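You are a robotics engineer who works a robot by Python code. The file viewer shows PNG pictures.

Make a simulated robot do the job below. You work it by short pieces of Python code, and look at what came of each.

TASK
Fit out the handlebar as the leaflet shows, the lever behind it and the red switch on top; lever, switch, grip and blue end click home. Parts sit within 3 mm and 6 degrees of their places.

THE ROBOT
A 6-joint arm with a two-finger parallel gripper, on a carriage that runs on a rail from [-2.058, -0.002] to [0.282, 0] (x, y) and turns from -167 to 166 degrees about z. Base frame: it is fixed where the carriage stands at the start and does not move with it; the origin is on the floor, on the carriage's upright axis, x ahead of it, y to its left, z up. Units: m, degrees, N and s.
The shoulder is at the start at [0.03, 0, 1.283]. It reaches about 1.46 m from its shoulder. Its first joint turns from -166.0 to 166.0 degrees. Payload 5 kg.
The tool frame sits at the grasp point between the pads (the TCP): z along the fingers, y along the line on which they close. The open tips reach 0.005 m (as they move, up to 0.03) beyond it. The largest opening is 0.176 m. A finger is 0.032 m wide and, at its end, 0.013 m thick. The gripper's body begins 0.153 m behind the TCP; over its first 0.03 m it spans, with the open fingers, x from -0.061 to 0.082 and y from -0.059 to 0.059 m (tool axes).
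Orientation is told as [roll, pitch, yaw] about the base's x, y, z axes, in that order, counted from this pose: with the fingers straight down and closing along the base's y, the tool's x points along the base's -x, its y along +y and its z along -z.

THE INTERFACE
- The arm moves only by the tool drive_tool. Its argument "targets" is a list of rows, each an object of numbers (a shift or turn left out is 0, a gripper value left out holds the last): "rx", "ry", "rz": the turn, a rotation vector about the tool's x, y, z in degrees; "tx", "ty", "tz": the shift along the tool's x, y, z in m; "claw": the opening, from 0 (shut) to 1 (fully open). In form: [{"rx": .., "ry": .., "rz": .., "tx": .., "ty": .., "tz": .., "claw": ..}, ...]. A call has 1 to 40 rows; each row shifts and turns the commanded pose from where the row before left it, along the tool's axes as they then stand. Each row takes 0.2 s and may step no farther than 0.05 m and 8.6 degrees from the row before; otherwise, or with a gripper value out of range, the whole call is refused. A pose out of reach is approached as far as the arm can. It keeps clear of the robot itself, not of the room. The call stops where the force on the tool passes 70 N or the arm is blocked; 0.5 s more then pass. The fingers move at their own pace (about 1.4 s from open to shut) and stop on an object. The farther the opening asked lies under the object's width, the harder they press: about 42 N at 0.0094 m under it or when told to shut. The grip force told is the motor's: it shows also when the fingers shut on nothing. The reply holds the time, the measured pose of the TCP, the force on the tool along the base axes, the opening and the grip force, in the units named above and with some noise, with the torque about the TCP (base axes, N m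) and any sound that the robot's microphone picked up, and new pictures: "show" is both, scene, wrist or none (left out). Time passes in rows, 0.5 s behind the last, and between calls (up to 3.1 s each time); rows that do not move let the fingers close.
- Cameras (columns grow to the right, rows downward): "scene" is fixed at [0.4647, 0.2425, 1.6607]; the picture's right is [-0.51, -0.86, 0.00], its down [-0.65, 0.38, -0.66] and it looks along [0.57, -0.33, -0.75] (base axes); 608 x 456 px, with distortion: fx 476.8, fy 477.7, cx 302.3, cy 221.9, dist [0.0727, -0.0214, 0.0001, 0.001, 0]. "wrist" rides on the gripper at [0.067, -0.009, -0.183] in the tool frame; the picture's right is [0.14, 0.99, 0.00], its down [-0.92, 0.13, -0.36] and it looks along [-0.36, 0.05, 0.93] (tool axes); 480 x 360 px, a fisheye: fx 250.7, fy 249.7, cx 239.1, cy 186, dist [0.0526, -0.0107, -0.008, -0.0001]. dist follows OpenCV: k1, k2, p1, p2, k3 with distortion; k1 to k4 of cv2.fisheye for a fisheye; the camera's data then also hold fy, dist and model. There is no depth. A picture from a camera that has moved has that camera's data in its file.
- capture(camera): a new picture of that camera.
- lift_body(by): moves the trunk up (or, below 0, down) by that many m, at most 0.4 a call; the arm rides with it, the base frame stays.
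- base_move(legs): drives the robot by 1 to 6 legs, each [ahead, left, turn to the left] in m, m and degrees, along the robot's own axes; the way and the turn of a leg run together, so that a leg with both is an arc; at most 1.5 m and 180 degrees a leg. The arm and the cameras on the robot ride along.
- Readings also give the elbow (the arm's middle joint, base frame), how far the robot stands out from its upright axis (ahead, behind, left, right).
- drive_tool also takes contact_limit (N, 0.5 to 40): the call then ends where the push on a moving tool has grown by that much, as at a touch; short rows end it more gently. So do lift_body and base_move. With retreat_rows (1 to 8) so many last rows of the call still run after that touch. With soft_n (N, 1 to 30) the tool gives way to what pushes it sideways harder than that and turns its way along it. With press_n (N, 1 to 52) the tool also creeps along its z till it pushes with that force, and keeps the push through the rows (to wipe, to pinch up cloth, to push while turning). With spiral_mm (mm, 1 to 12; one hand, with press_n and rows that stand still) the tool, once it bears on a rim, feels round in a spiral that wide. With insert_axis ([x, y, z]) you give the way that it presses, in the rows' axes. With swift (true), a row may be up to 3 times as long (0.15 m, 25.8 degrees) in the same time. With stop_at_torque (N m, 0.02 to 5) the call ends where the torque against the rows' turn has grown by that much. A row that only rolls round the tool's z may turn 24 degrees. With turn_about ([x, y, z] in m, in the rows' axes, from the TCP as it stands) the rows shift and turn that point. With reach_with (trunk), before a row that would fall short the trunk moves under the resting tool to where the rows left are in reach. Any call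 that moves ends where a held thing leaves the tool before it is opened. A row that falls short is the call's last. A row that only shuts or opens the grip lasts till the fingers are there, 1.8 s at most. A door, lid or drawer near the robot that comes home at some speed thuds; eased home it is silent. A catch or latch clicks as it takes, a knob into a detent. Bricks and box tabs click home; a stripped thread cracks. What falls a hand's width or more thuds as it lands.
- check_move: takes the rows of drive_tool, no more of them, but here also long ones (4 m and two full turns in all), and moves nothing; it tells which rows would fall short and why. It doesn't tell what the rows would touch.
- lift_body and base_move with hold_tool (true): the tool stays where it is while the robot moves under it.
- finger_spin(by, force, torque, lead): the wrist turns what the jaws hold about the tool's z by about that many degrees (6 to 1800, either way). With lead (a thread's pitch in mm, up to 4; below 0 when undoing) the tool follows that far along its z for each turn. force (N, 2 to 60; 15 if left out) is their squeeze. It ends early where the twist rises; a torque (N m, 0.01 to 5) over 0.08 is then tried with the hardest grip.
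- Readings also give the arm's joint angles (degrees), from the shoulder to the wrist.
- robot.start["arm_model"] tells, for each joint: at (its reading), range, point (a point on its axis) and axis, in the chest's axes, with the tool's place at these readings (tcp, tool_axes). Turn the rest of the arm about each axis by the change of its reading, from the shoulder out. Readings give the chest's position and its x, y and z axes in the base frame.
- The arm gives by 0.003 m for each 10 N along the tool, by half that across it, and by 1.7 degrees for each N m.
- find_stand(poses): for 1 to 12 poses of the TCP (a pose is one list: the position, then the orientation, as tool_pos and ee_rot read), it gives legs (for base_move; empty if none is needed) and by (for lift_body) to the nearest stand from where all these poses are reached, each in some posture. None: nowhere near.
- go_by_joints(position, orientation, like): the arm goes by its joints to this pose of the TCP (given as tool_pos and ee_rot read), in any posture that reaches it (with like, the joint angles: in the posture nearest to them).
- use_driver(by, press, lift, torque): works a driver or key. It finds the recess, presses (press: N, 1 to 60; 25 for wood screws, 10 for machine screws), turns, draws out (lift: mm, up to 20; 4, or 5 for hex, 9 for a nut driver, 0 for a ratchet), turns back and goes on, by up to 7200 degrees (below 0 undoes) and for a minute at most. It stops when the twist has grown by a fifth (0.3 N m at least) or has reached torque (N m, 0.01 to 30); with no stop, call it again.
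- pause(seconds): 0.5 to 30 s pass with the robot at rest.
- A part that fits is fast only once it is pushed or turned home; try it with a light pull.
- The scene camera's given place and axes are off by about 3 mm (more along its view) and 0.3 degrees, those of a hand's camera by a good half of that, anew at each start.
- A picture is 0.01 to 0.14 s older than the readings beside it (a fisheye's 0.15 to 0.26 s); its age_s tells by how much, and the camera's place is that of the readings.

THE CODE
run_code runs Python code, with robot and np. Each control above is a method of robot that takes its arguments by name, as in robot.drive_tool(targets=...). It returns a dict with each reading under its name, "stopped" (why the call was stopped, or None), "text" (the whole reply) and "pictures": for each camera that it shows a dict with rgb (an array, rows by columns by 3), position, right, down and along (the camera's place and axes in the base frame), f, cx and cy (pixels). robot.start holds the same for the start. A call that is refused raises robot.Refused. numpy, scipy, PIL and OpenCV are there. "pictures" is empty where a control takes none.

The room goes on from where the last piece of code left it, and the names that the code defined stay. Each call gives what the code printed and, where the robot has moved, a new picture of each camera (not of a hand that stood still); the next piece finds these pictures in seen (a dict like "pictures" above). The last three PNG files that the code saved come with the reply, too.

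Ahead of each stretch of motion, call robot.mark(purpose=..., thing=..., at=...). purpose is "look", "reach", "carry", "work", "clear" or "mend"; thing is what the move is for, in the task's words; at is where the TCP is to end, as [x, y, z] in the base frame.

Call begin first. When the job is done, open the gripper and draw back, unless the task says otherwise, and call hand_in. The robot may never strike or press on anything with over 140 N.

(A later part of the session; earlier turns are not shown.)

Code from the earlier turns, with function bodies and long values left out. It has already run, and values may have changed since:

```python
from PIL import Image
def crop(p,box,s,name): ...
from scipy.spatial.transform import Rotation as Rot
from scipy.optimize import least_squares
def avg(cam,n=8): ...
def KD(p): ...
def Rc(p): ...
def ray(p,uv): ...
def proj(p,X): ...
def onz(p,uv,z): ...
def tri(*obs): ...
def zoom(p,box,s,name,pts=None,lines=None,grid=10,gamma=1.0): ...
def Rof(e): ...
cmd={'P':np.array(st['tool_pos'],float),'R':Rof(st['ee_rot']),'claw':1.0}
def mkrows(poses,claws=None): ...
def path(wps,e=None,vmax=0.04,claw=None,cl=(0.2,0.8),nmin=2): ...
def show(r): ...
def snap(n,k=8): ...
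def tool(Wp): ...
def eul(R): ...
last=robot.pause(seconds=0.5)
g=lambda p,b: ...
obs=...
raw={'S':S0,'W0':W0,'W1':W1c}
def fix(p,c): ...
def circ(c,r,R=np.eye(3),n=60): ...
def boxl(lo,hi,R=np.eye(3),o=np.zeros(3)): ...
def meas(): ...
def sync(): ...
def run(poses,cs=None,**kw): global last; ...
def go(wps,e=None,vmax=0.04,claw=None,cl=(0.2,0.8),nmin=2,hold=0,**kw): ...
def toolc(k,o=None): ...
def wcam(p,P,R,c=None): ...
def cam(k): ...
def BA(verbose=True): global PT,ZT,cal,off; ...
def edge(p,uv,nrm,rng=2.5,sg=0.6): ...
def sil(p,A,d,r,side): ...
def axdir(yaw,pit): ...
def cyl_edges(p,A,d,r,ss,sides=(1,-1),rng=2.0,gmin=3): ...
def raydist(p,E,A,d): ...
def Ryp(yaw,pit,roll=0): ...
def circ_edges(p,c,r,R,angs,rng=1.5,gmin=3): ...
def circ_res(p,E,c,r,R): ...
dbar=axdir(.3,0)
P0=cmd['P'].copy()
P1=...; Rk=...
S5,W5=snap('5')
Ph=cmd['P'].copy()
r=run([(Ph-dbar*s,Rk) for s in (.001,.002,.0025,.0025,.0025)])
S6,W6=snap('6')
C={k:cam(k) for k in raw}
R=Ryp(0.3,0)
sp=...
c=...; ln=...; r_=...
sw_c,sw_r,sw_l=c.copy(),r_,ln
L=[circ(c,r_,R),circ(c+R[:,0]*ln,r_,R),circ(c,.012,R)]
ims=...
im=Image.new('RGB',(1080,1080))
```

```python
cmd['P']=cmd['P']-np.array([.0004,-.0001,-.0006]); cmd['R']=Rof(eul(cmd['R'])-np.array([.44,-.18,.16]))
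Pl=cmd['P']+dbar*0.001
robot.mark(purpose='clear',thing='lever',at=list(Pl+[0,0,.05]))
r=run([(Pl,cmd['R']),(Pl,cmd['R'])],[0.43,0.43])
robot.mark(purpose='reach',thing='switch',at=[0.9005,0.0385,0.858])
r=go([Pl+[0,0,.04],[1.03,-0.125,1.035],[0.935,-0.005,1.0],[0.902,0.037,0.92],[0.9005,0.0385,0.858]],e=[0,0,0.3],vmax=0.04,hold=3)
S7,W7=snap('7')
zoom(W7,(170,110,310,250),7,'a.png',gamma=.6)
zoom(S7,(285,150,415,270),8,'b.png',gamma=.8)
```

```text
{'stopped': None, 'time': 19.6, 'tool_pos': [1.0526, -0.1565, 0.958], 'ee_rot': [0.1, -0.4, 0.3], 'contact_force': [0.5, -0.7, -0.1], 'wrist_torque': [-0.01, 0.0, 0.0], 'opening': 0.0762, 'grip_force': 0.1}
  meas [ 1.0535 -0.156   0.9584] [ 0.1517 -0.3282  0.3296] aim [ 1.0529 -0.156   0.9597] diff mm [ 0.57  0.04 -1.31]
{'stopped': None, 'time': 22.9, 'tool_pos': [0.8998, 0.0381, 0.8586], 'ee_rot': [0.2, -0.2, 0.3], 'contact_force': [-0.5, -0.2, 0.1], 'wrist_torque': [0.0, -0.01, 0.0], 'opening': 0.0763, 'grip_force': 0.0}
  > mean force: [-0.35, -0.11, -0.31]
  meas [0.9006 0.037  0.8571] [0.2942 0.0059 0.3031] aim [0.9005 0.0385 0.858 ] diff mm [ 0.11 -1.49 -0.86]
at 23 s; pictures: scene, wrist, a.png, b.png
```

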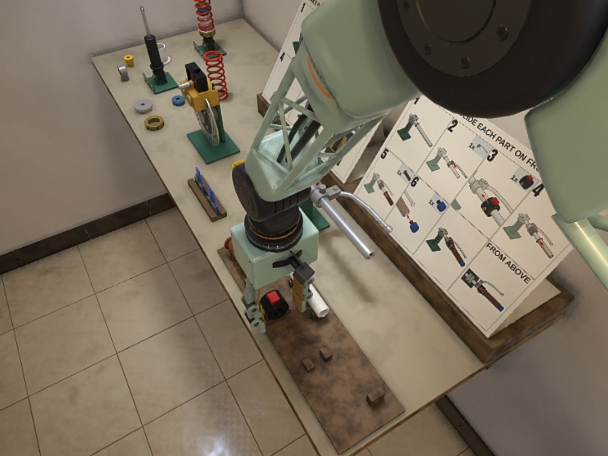

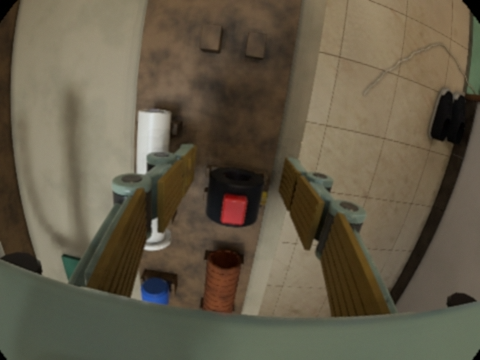

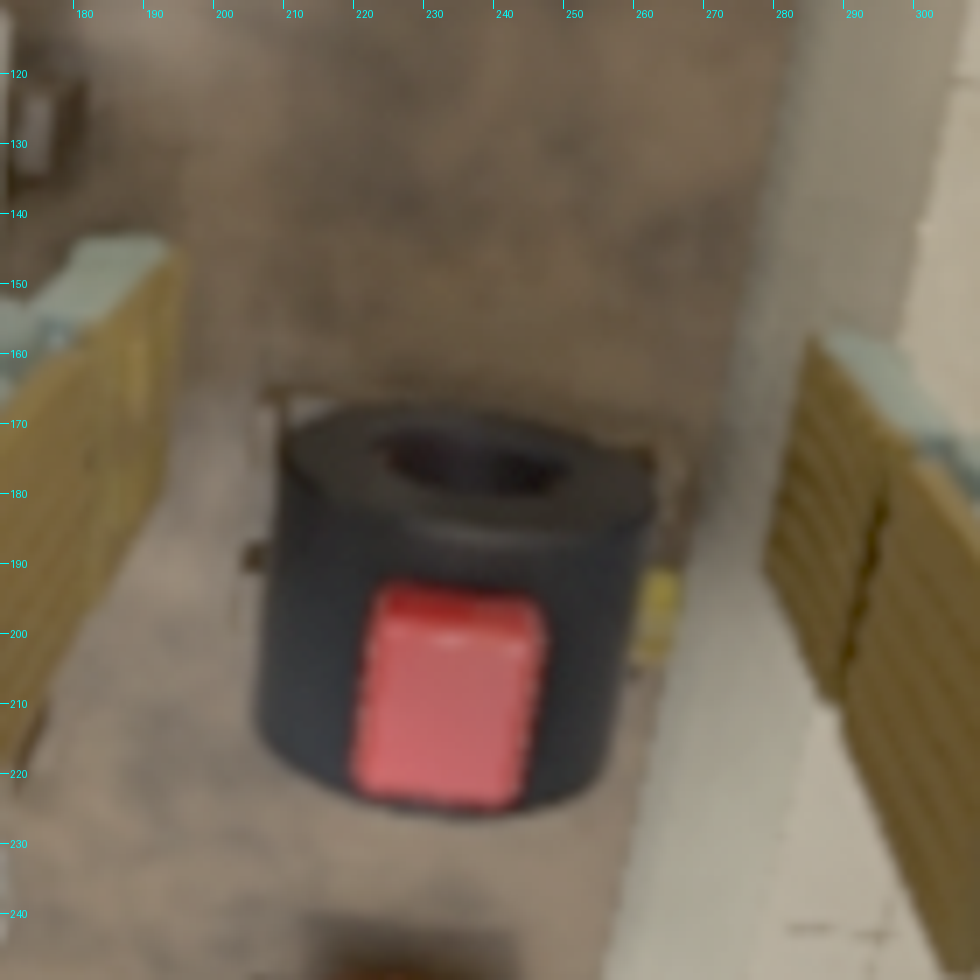

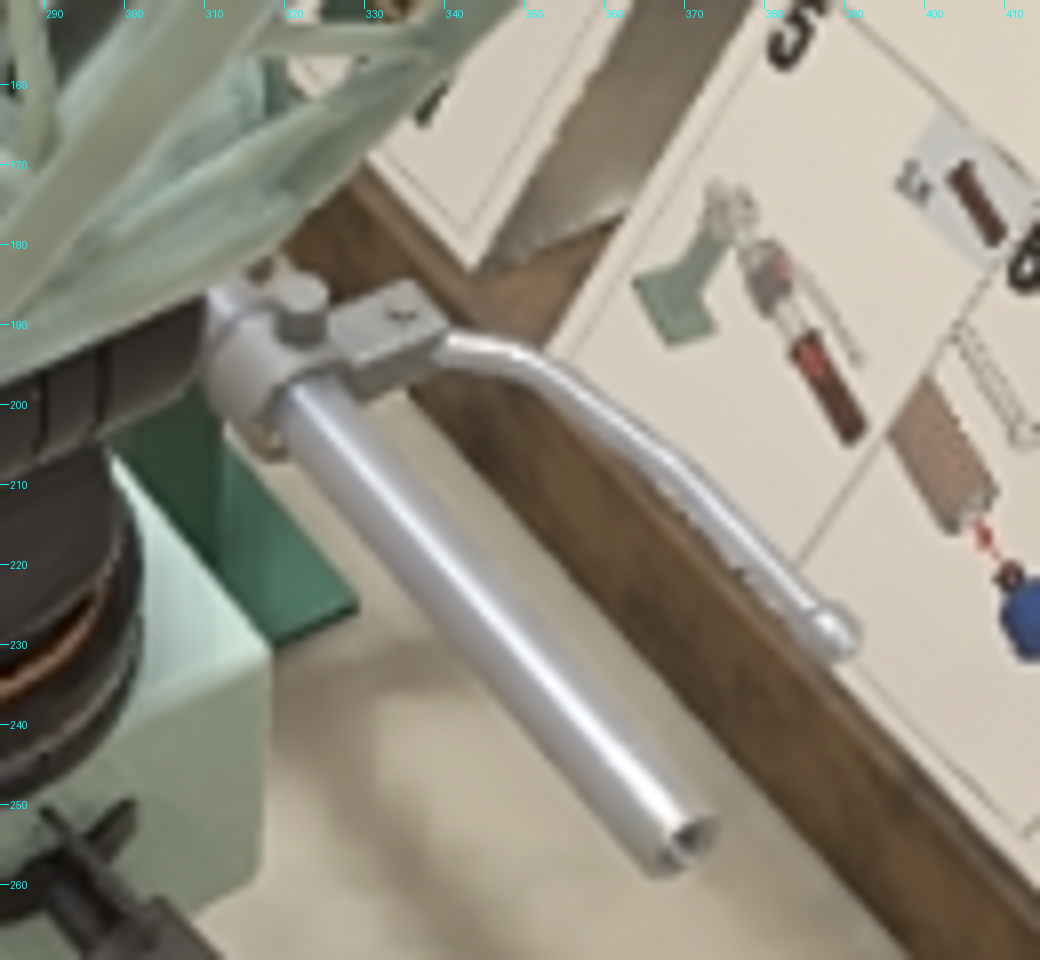

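```python
def fit_pose_from(Wp,items,P,R):
    # shift of the hand that puts known circles onto their edges
    o=np.zeros(3)
    for it in range(3):
        c0=wcam(Wp,P+o,R); EE=[(c,r,Rr,circ_edges(c0,c,r,Rr,a,2)) for c,r,Rr,a in items]
        s=least_squares(lambda x:np.r_[np.concatenate([circ_res(wcam(Wp,P+x,R),E,c,r,Rr)/.3 for c,r,Rr,E in EE if len(E)]),x/.001],o,x_scale=1e-3,loss='soft_l1'); o=s.x
    return P+o
Rs=Ryp(.3,0)
P,R=tool(W7); P7=fit_pose_from(W7,[(sw_c,sw_r,Rs,np.r_[-170:-10:10]),(sw_c+Rs[:,0]*sw_l,sw_r,Rs,np.r_[10:50:10,130:170:10])],P,R); print(P,P7)
c7=wcam(W7,P7,R)
print('yellow rear edge',onz(c7,(264,191),.837),'front',onz(c7,(262.5,204.5),.837),'outer',onz(c7,(266,197),.837))
L=[circ(sw_c,sw_r,Rs),circ(sw_c+Rs[:,0]*sw_l,sw_r,Rs)]+[np.array([P7+R@np.array([sx*.016,sy*.023,z]) for sx,z in[(1,0),(1,.027),(-1,.027),(-1,0)]]) for sy in(1,-1)]
zoom(c7,(190,140,290,235),10,'a.png',gamma=.6,lines=[proj(c7,l) for l in L])
Sc=cam('S'); print('lever ball seen (388.2,228.7), level would be',proj(Sc,[1.0345-.1296,-0.142-.0711,0.9425]),'3 deg low',proj(Sc,[1.0345-.1296,-0.142-.0711,0.9425-.0037]))
```

```text
[0.9006 0.037  0.8571] [0.9008 0.038  0.8582]
yellow rear edge [0.9179 0.0635 0.837 ] front [0.9312 0.0645 0.837 ] outer [0.9234 0.0663 0.837 ]
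lever ball seen (388.2,228.7), level would be [388.1348 228.0482] 3 deg low [387.881 229.265]
at 23 s; pictures: a.png
```

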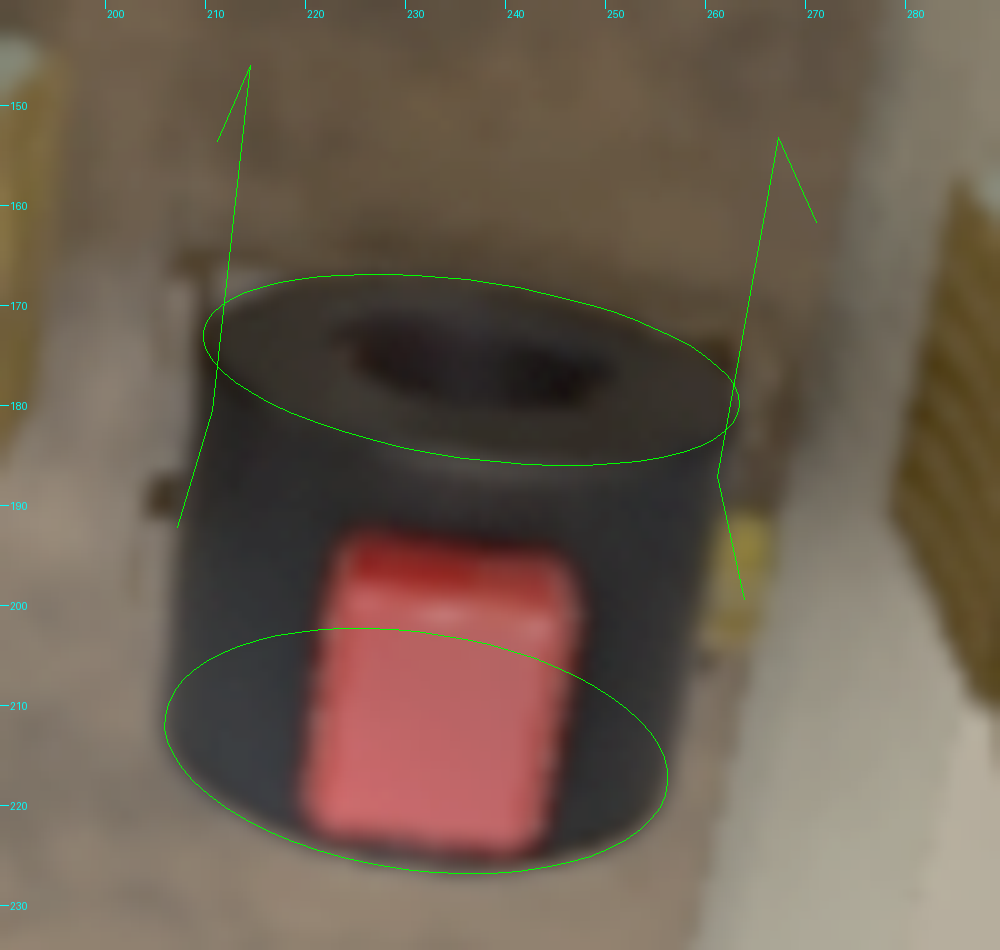

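```python
tgt=cmd['P']+np.array([-.0006,-.0003,-.0005]); Rk=cmd['R'].copy()
r=run([(tgt,Rk)]*4,[0.30,0,0,0])
S8,W8=snap('8')
zoom(W8,(190,140,290,235),10,'c.png',gamma=.6)
if 0.042<r['opening']<0.048:
    robot.mark(purpose='carry',thing='switch',at=[0.8135,-0.1435,0.961])
    r=go([tgt+[0,0,.035],[0.85,-0.03,0.94],[0.812,-0.10,0.96],[0.808,-0.138,0.961],[0.8135,-0.1435,0.961]],e=[0,0,0.3],vmax=0.035,hold=3)
    S9,W9=snap('9',12)
    zoom(W9,(180,140,300,320),6,'a.png',gamma=.7)
    zoom(S9,(350,230,420,300),15,'b.png',gamma=.6)
```

```text
{'stopped': None, 'time': 24.5, 'tool_pos': [0.8996, 0.0377, 0.8566], 'ee_rot': [0.2, -0.2, 0.3], 'contact_force': [0.1, -0.2, 0.5], 'wrist_torque': [0.01, 0.01, 0.0], 'opening': 0.0464, 'grip_force': 41.1}
  > mean force: [-0.35, -0.16, 0.02]
  meas [0.9009 0.0373 0.858 ] [ 0.2154 -0.171   0.3298] aim [0.8999 0.0382 0.8575] diff mm [ 0.97 -0.9   0.53]
{'stopped': None, 'time': 27.2, 'tool_pos': [0.8141, -0.1438, 0.9585], 'ee_rot': [0.2, -0.2, 0.3], 'contact_force': [0.2, 0.0, -0.8], 'wrist_torque': [0.01, 0.02, 0.02], 'opening': 0.0464, 'grip_force': 41.2}
  > mean force: [0.48, -0.41, -0.82]
  meas [ 0.8137 -0.1452  0.9589] [ 0.1862 -0.021   0.3175] aim [ 0.8135 -0.1435  0.961 ] diff mm [ 0.19 -1.72 -2.05]
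at 27 s; pictures: scene, wrist, c.png, a.png, b.png
```

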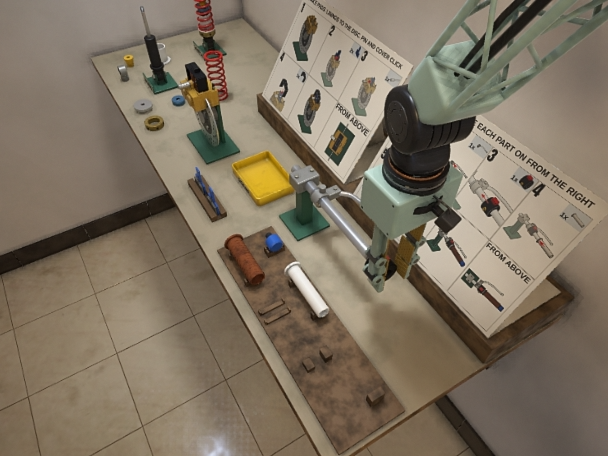

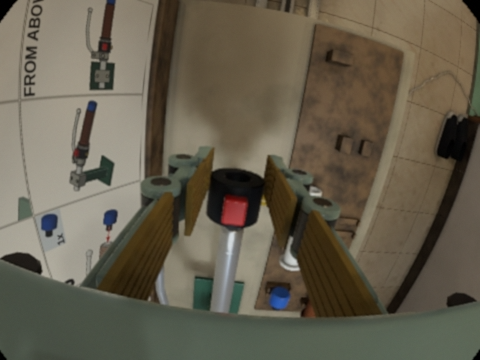

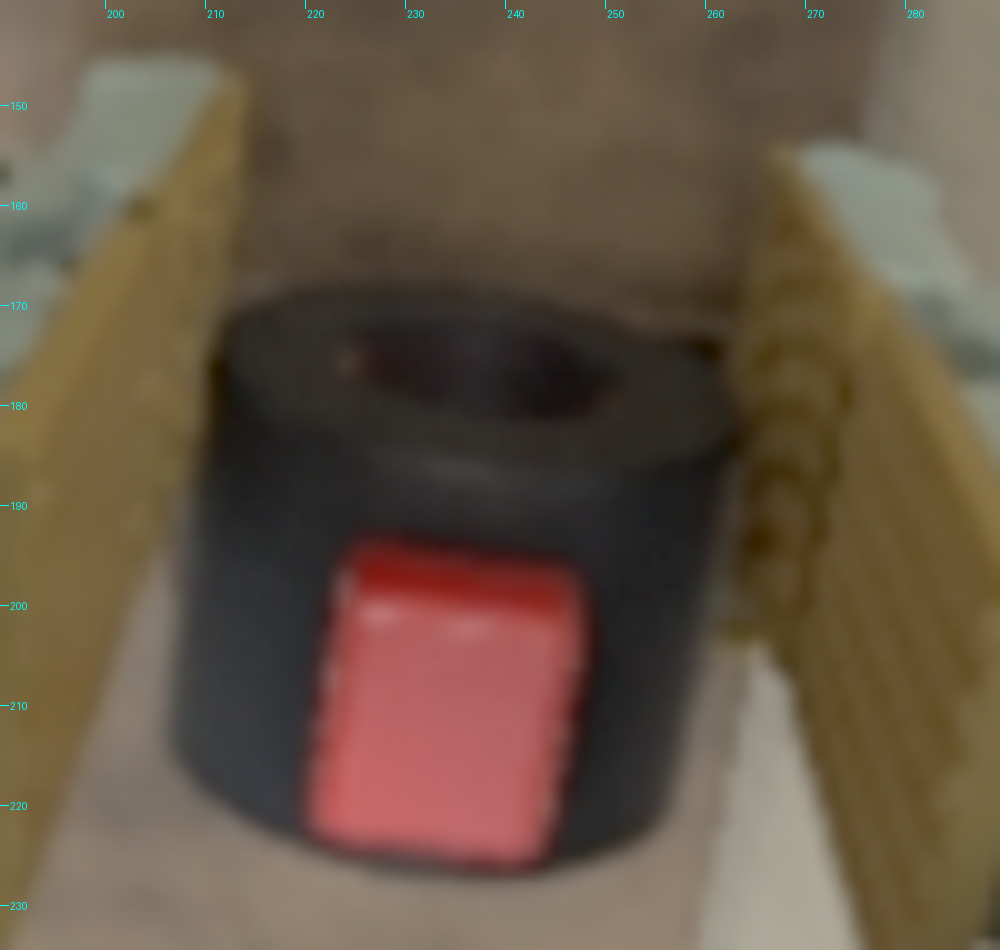

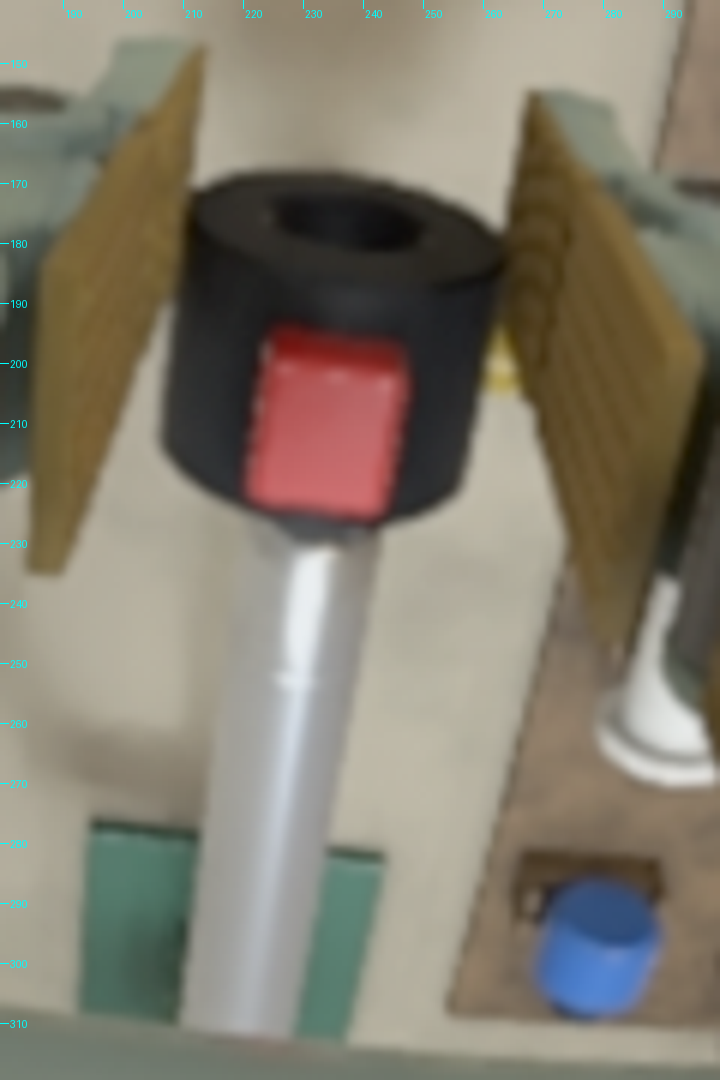

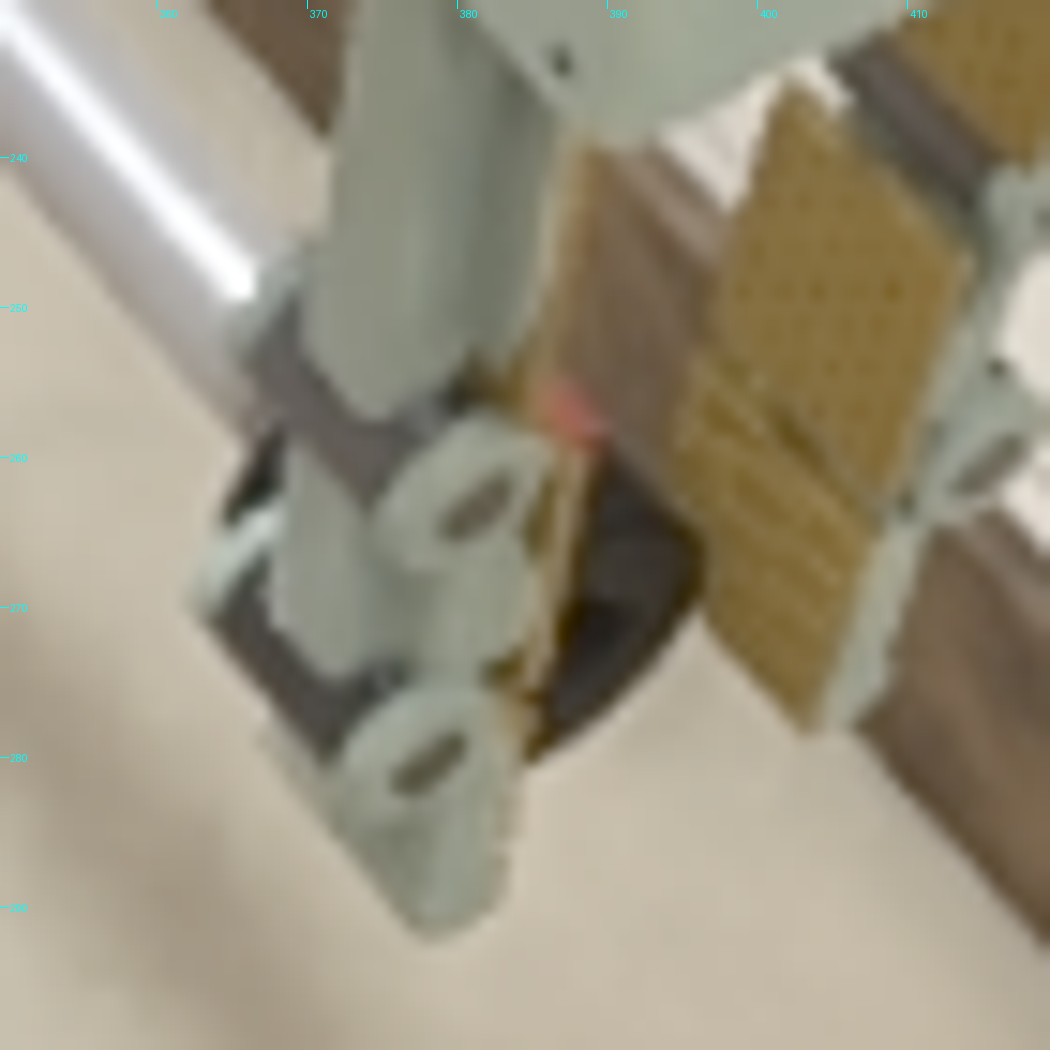

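```python
BARA=np.array([0.8679,-0.1430,0.9425])
def hand_fit(Wp,r,pts,bar=None,padS=None,op=None,zt=None,rad=.0111):
    Pm,Rm=tool(Wp); Pp=(Pm+np.array(r['tool_pos']))/2; o=np.zeros(6); Sc=cam('S')
    T=lambda x:(Pp+x[:3],Rot.from_rotvec(x[3:]).as_matrix()@Rm)
    for it in range(2):
        E=cyl_edges(wcam(Wp,*T(o)),BARA,dbar,rad,bar) if bar is not None else []
        def f(x):
            P,R=T(x); c=wcam(Wp,P,R); rr=[x[:3]/.0008,x[3:]/np.radians(.15)]
            for X,uv in pts: rr.append((proj(c,X)-uv)/.4)
            if len(E): rr.append((np.abs(raydist(c,E,BARA,dbar))-rad)/.0002/np.sqrt(len(E)/6))
            for sx,sy,uv in (padS or []): rr.append((proj(Sc,P+R@np.array([.016*sx,op/2*sy,zt]))-uv)/.5)
            return np.concatenate(rr)
        s=least_squares(f,o,x_scale=1e-3,loss='soft_l1'); o=s.x
    P,R=T(o); print('hand',P,eul(R),'prior',Pp,'pt res',np.round(s.fun[6:6+2*len(pts)]*.4,1))
    if len(E):
        dd=raydist(wcam(Wp,P,R),E,BARA,dbar)*1e3; print(' bar edges',np.round(dd[dd>0][::4],1),np.round(dd[dd<0][::4],1))
    return P,R
P9,R9=hand_fit(W9,last,[(PT['pl-'],(194.5,277)),(PT['pl+'],(243.5,282.3)),(PT['blue'],(280,291.3))],bar=np.arange(.012,.10,.003))
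c9=wcam(W9,P9,R9); S9c=fix(S9,cal)
c=P9+np.array([.0058,0,-.018]); yp=np.array([.3,0.])
for it in range(3):
    R=Ryp(*yp)
    EE=[(c9,0,circ_edges(c9,c,sw_r,R,np.r_[-160:-15:8],2)),(c9,1,circ_edges(c9,c+R[:,0]*sw_l,sw_r,R,np.r_[10:55:8,125:175:8],2)),(S9c,0,circ_edges(S9c,c,sw_r,R,np.r_[-150:-75:8],2))]
    Es=cyl_edges(c9,c,R[:,0],sw_r,np.arange(.026,.034,.002))
    def f(x):
        R=Ryp(x[3]*1e3,x[4]*1e3)
        return np.r_[np.concatenate([circ_res(k,E,x[:3]+R[:,0]*sw_l*e,sw_r,R) for k,e,E in EE if len(E)]),(x[3]*1e3-.3)/2,x[4]*1e3/2]
    s=least_squares(f,np.r_[c,yp/1e3],x_scale=1e-3,loss='soft_l1',f_scale=.3); c=s.x[:3]; yp=s.x[3:]*1e3; print(c,yp,np.std(s.fun))
R=Ryp(*yp); print('front',c+R[:,0]*sw_l,'in hand',c-P9)
L=[circ(c,sw_r,R),circ(c+R[:,0]*sw_l,sw_r,R),circ(c,.012,R),circ(BARA,.0111,R)]
zoom(c9,(190,150,285,245),10,'a.png',gamma=.6,lines=[proj(c9,l) for l in L],pts=np.r_[EE[0][2],EE[1][2]])
zoom(S9c,(350,230,420,300),15,'b.png',gamma=.6,lines=[proj(S9c,l) for l in L],pts=EE[2][2])
```

```text
hand [ 0.8145 -0.1446  0.9594] [ 0.1904 -0.1552  0.3721] prior [ 0.8139 -0.1445  0.9587] pt res [-0.  -0.2  0.1  0.2 -0.6  0.3]
 bar edges [11.2 11.  11.2 11.2 11.1 10.9 10.9 10.9] [-11.2 -10.8 -11.3 -11.2 -11.3 -11.2 -11.2]
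[ 0.8208 -0.1445  0.9402] [ 0.0227 -0.0904] 0.17128757494625185
[ 0.8208 -0.1446  0.9402] [ 0.0449 -0.0369] 0.1890880110111266
[ 0.8208 -0.1445  0.9402] [-0.0383 -0.066 ] 0.17919484224418347
front [ 0.8578 -0.1445  0.9402] in hand [ 0.0063  0.0001 -0.0191]
at 27 s; pictures: a.png, b.png
```

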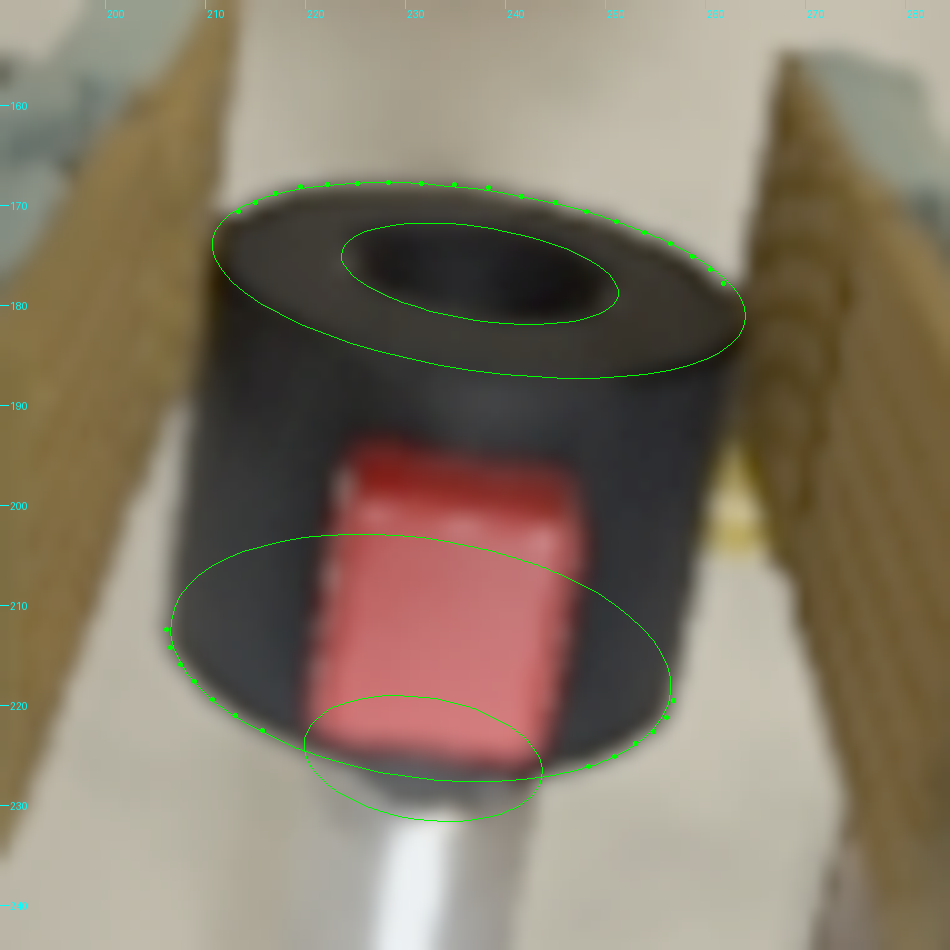

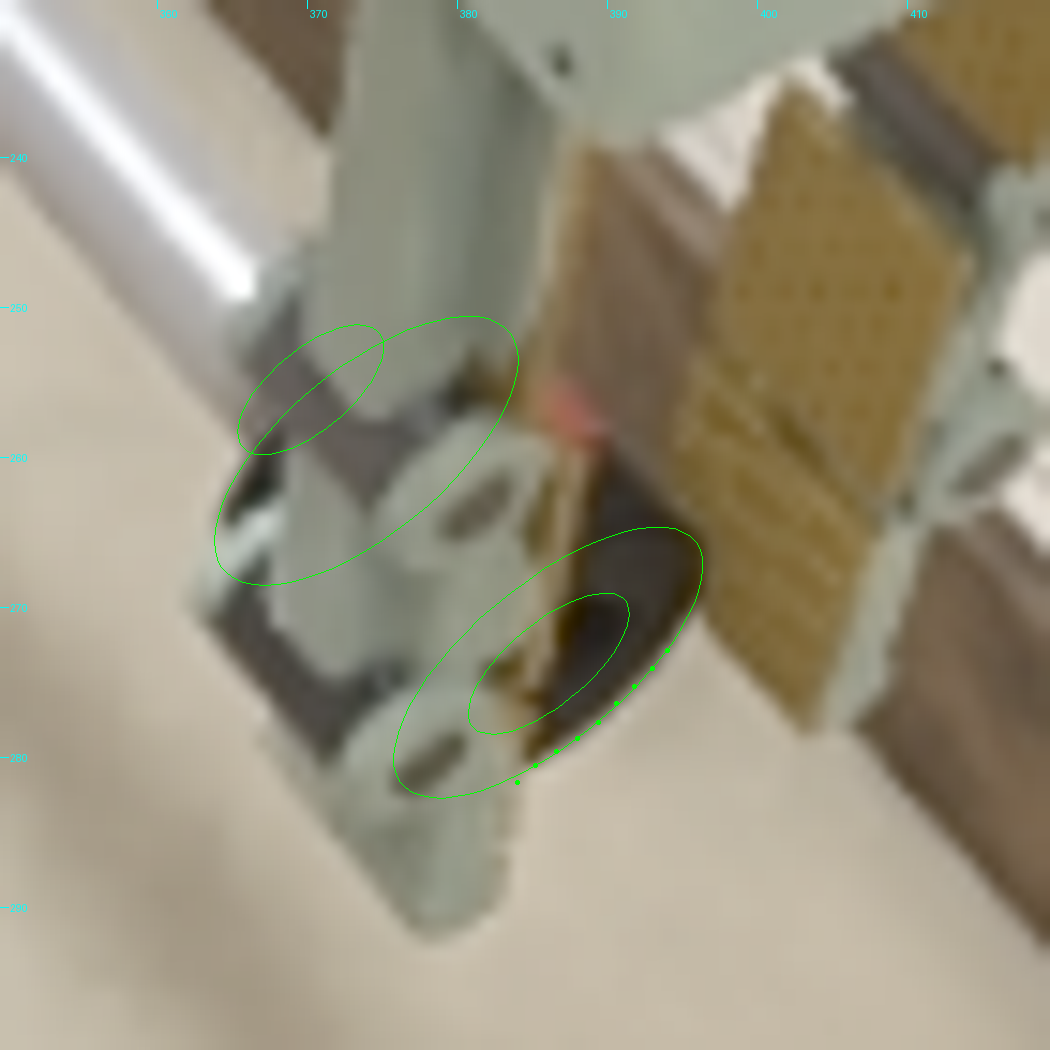

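```python
P0=cmd['P'].copy(); Rk=cmd['R'].copy(); corr=np.array([0,.0013,.0019])
robot.mark(purpose='work',thing='switch',at=list(P0+corr+dbar*.05))
r=run([(P0+corr+dbar*s,Rk) for s in(.003,.006,.009,.012,.016,.020,.025,.03,.035,.04,.045,.05)],contact_limit=10)
```

```text
{'stopped': None, 'time': 30.1, 'tool_pos': [0.8648, -0.1427, 0.9613], 'ee_rot': [0.1, 0.0, 0.4], 'contact_force': [-0.3, 0.3, -1.3], 'wrist_torque': [-0.01, 0.01, 0.03], 'opening': 0.0464, 'grip_force': 40.8}
  meas [ 0.8633 -0.1416  0.961 ] [ 0.2732 -0.0095  0.3587] aim [ 0.8635 -0.1419  0.9629] diff mm [-0.15  0.35 -1.95]
at 30 s; pictures: scene, wrist
```

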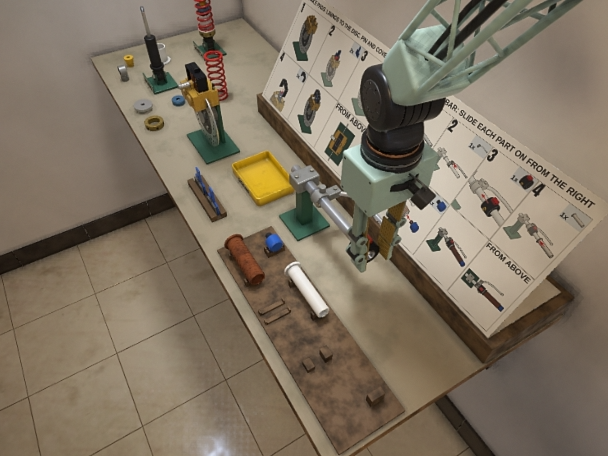

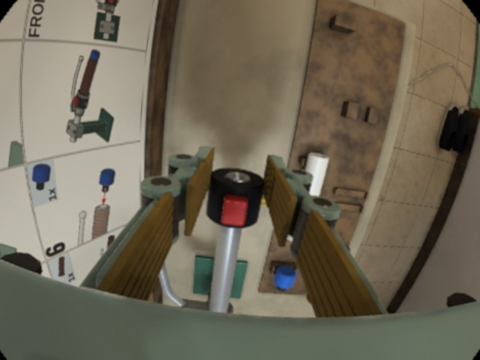

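```python
P0=cmd['P'].copy()
robot.mark(purpose='work',thing='switch',at=list(P0+dbar*(0.9915-P0[0])))
r=go([P0+dbar*(0.979-P0[0])],vmax=0.022)
if not r['stopped'] and np.linalg.norm(r['contact_force'])<15:
    P1=cmd['P'].copy(); Rk=cmd['R'].copy()
    r=run([(P1+dbar*s,Rk) for s in np.r_[.004,.007,np.arange(.009,.024,.002)]],contact_limit=28)
S10,W10=snap('10')
zoom(W10,(170,130,310,270),7,'a.png',gamma=.7)
```

```text
{'stopped': None, 'time': 32.0, 'tool_pos': [0.9798, -0.1417, 0.9613], 'ee_rot': [0.1, -0.1, 0.4], 'contact_force': [0.1, -0.7, -0.7], 'wrist_torque': [0.04, 0.0, -0.02], 'opening': 0.0464, 'grip_force': 40.7}
  meas [ 0.9782 -0.1421  0.9612] [ 0.1784 -0.0835  0.2439] aim [ 0.979  -0.1413  0.9629] diff mm [-0.79 -0.79 -1.68]
{'stopped': "stopped in row 10: the force on the tool changed by as much as was asked; the commanded pose now lies on the row's line, as far along as the tool got", 'time': 34.5, 'tool_pos': [0.9894, -0.1413, 0.9619], 'ee_rot': [0.2, 0.8, 0.4], 'contact_force': [-3.1, -3.6, -0.2], 'wrist_torque': [-0.04, 0.27, -0.05], 'opening': 0.0464, 'grip_force': 41.1}
  > heard: snap
  > stopped in row 10: the force on the tool changed by as much as was asked; the commanded pose now lies on the row's line, as far along as the tool got
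  meas [ 0.9888 -0.142   0.9611] [0.1376 0.9984 0.4132] aim [ 1.002  -0.1412  0.9629] diff mm [-13.19  -0.77  -1.82]
at 34 s; pictures: scene, wrist, a.png
```

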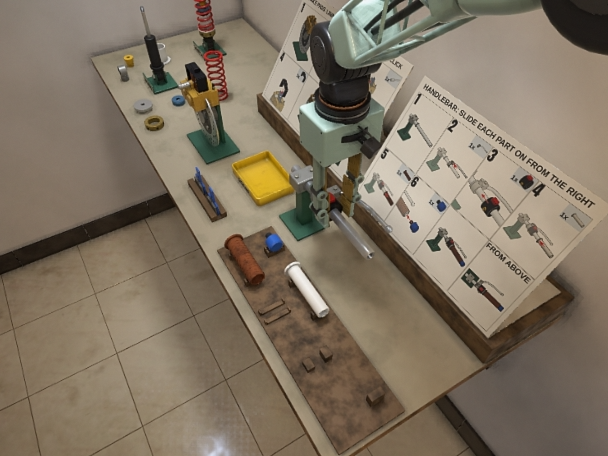

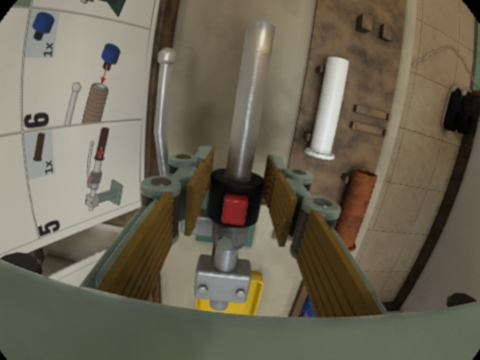

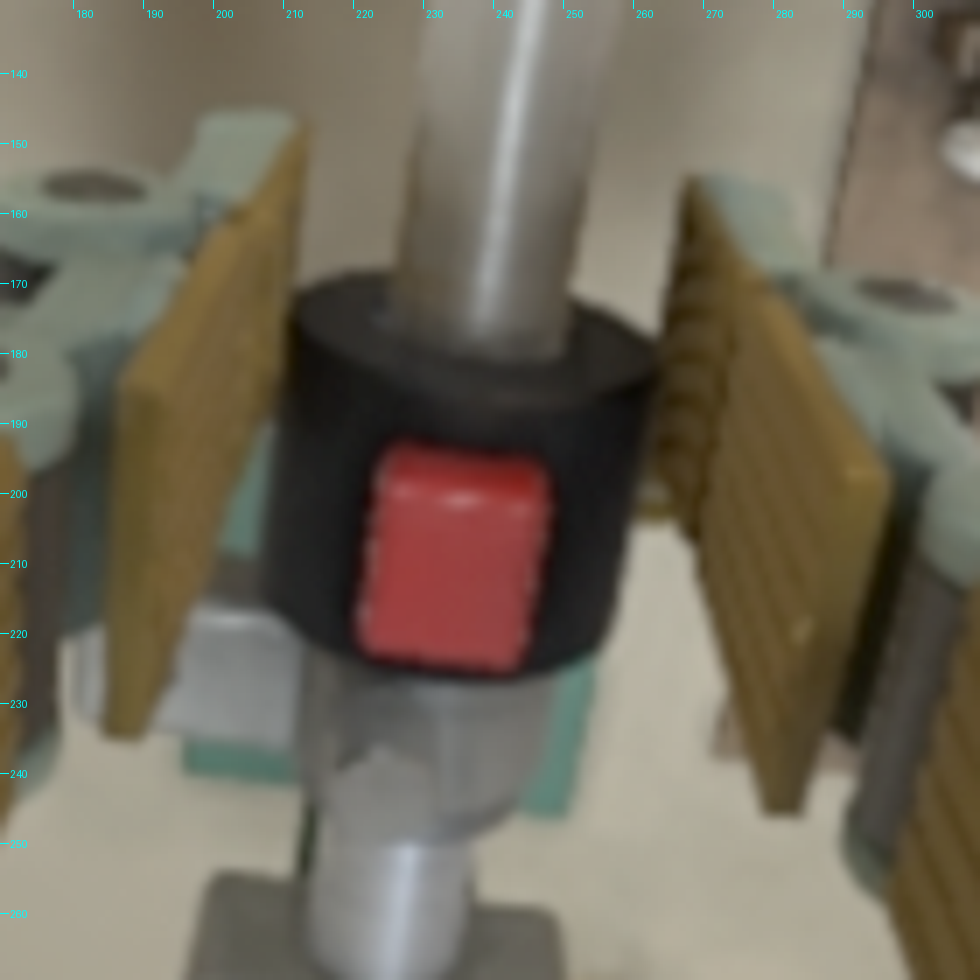

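```python
cmd['R']=Rk.copy(); cmd['P']=P1+dbar*(0.9897-P1[0])
Ph=cmd['P'].copy()
robot.mark(purpose='work',thing='switch',at=list(Ph-dbar*.003))
r=run([(Ph-dbar*s,Rk) for s in (.0012,.0024,.003,.003,.003)])
S11,W11=snap('11')
C={k:cam(k) for k in raw}; C['W7']=c7
def fit_cyl(c,r,ln,spec,ends,yp=(.3,0)):
    yp=np.array(yp,float)
    for it in range(3):
        R=Ryp(*yp); d=R[:,0]
        ES=[(k,cyl_edges(C[k],c,d,r,ss,sd,rng=1.8)) for k,(ss,sd) in spec.items()]
        EC=[(k,circ_edges(C[k],c,r,R,a,1.8)) for k,a in ends.items()]
        def f(x):
            R=Ryp(x[4]*1e3,x[5]*1e3); d=R[:,0]; rr=[]
            for k,E in ES:
                if len(E): rr.append((np.abs(raydist(C[k],E,x[:3],d))-x[3])*C[k]['f']/np.linalg.norm(C[k]['position']-c))
            for k,E in EC:
                if len(E): rr.append(circ_res(C[k],E,x[:3],x[3],R))
            return np.concatenate(rr+[[(x[4]*1e3-.3)/2,x[5]*1e3/2]])
        s=least_squares(f,np.r_[c,r,yp/1e3],x_scale=1e-3,loss='soft_l1',f_scale=.3); c=s.x[:3]; r=s.x[3]; yp=s.x[4:]*1e3
    print(c,r,yp,np.std(s.fun)); return c,r,yp
ss=np.arange(.01,.11,.004)
wc,wr,wyp=fit_cyl(np.array([.860,-.0377,.838]),.0135,.12,{'S':(ss,(1,-1)),'W1':(ss,(1,-1)),'W6':(ss,(1,-1))},{'W1':np.r_[-150:-20:10],'W6':np.r_[40:170:10],'S':np.r_[-150:-20:10]})
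gc,gr,gyp=fit_cyl(np.array([.997,.0372,.838]),.0165,.12,{'S':(ss,(1,-1)),'W7':(ss[:14],(1,-1)),'W6':(ss,(1,-1))},{'W7':np.r_[-150:-20:10],'W6':np.r_[40:170:10],'S':np.r_[-150:-20:10]})
def tube(c,r,ln,R,rf): return [circ(c,r,R),circ(c+R[:,0]*ln,r,R),circ(c+R[:,0]*ln,rf,R),circ(c+R[:,0]*(ln-.004),rf,R)]
L=tube(wc,wr,.124,Ryp(*wyp),.019)+tube(gc,gr,.12,Ryp(*gyp),.021)
zoom(C['W6'],(310,0,440,225),5,'a.png',gamma=.7,lines=[proj(C['W6'],l) for l in L])
zoom(C['S'],(212,220,337,330),9,'b.png',gamma=.75,lines=[proj(C['S'],l) for l in L])
zoom(W11,(170,130,310,270),7,'c.png',gamma=.7)
```

```text
{'stopped': None, 'time': 35.6, 'tool_pos': [0.989, -0.1413, 0.9618], 'ee_rot': [0.1, -0.2, 0.5], 'contact_force': [5.0, -3.5, -4.5], 'wrist_torque': [0.06, 0.2, -0.04], 'opening': 0.0464, 'grip_force': 41.3}
  > mean force: [4.88, -3.78, -3.44]
  meas [ 0.9879 -0.142   0.9616] [0.2754 0.0601 0.356 ] aim [ 0.9867 -0.1413  0.9629] diff mm [ 1.23 -0.69 -1.33]
[ 0.8593 -0.0377  0.8396] 0.013448570519603525 [0.1186 0.0205] 0.15172819274575242
[0.9952 0.0367 0.841 ] 0.016988261380543924 [ 0.1724 -0.3647] 0.6723115505464304
at 36 s; pictures: scene, wrist, a.png, b.png, c.png
```

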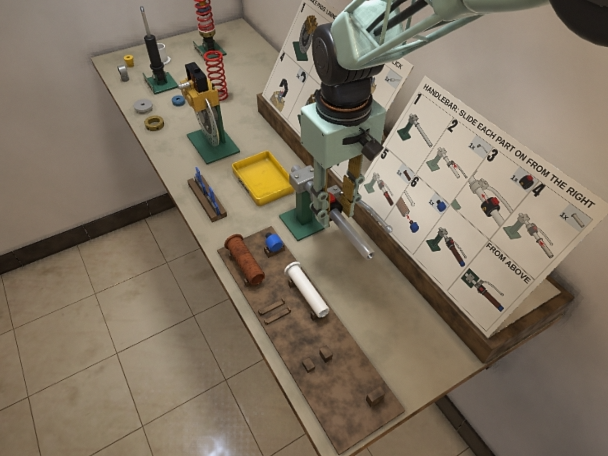

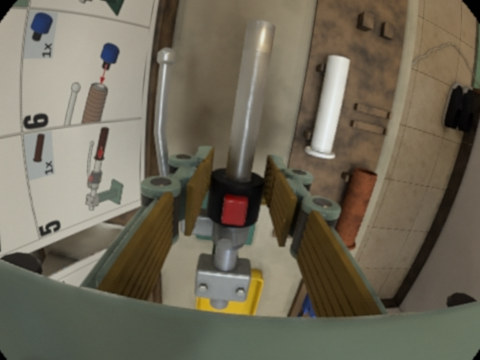

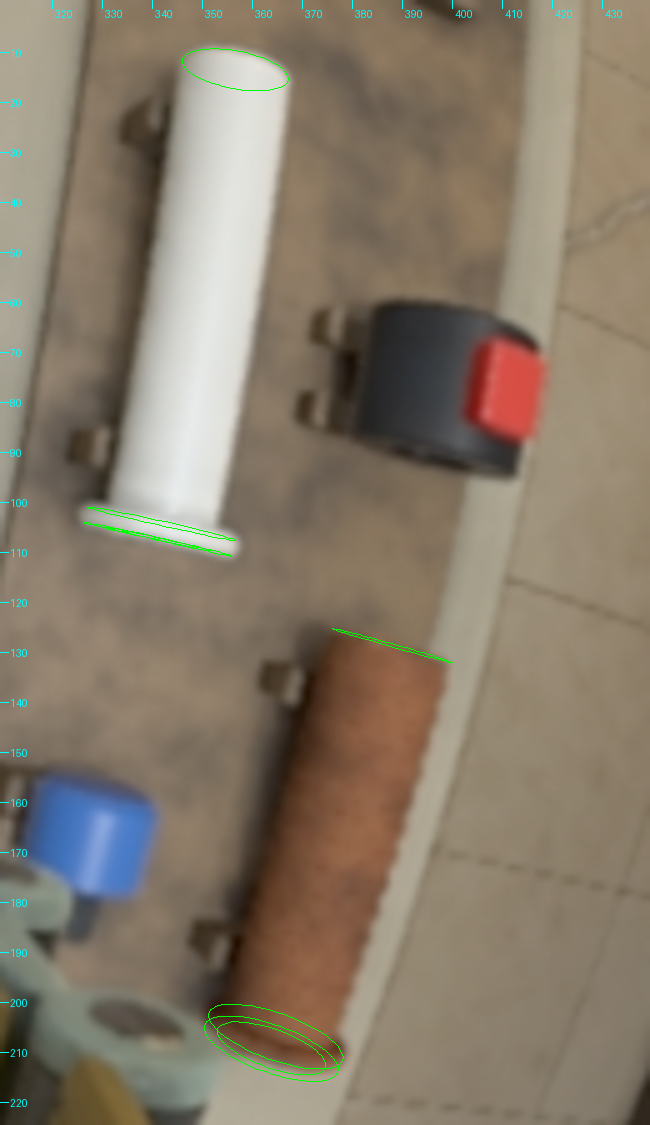

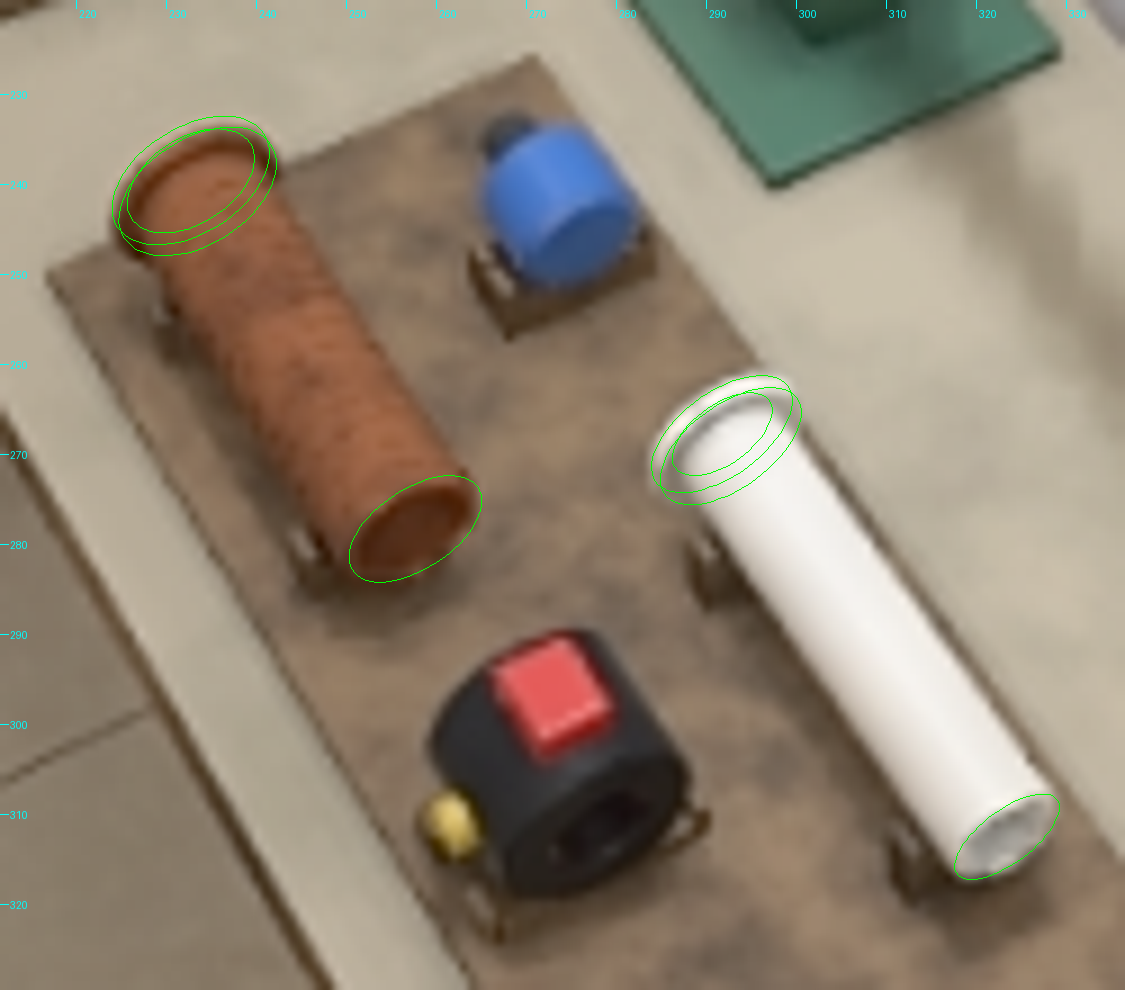

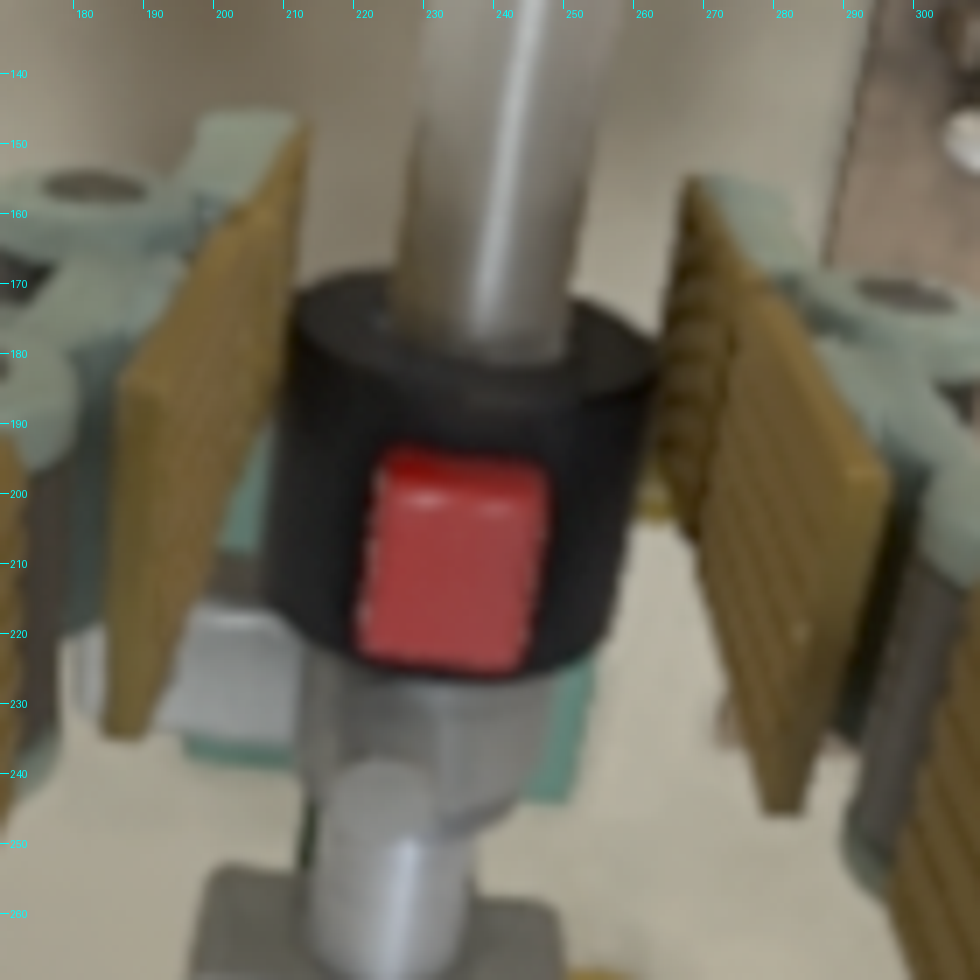

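```python
Pl=cmd['P']+dbar*0.0012+np.array([0,-.0005,-.0005])
robot.mark(purpose='clear',thing='switch',at=list(Pl+[0,0,.05]))
r=run([(Pl,cmd['R']),(Pl,cmd['R'])],[0.34,0.34])
robot.mark(purpose='reach',thing='white tube',at=[0.925,-0.037,0.8585])
r=go([Pl+[-.003,0,.04],[0.97,-0.115,1.02],[0.935,-0.052,0.99],[0.925,-0.037,0.92],[0.925,-0.037,0.8585]],e=[0,0,0.15],vmax=0.04,hold=3)
S12,W12=snap('12')
zoom(W12,(170,60,310,260),5,'a.png',gamma=.8)
```

```text
{'stopped': None, 'time': 36.3, 'tool_pos': [0.989, -0.141, 0.9618], 'ee_rot': [0.1, -0.1, 0.5], 'contact_force': [-0.1, -0.4, 0.9], 'wrist_torque': [-0.01, -0.02, -0.01], 'opening': 0.0602, 'grip_force': 0.1}
  meas [ 0.988  -0.1417  0.9617] [0.2858 0.0815 0.3731] aim [ 0.9879 -0.1418  0.9624] diff mm [ 0.05  0.05 -0.65]
{'stopped': None, 'time': 39.0, 'tool_pos': [0.9254, -0.0379, 0.8573], 'ee_rot': [0.1, -0.2, 0.5], 'contact_force': [-0.4, -0.6, 0.2], 'wrist_torque': [0.01, 0.01, -0.01], 'opening': 0.0602, 'grip_force': 0.2}
  > mean force: [0.34, -0.52, -0.23]
  meas [ 0.9258 -0.0369  0.8579] [ 0.2538 -0.0092  0.4654] aim [ 0.925  -0.037   0.8585] diff mm [ 0.83  0.07 -0.55]
at 39 s; pictures: scene, wrist, a.png
```

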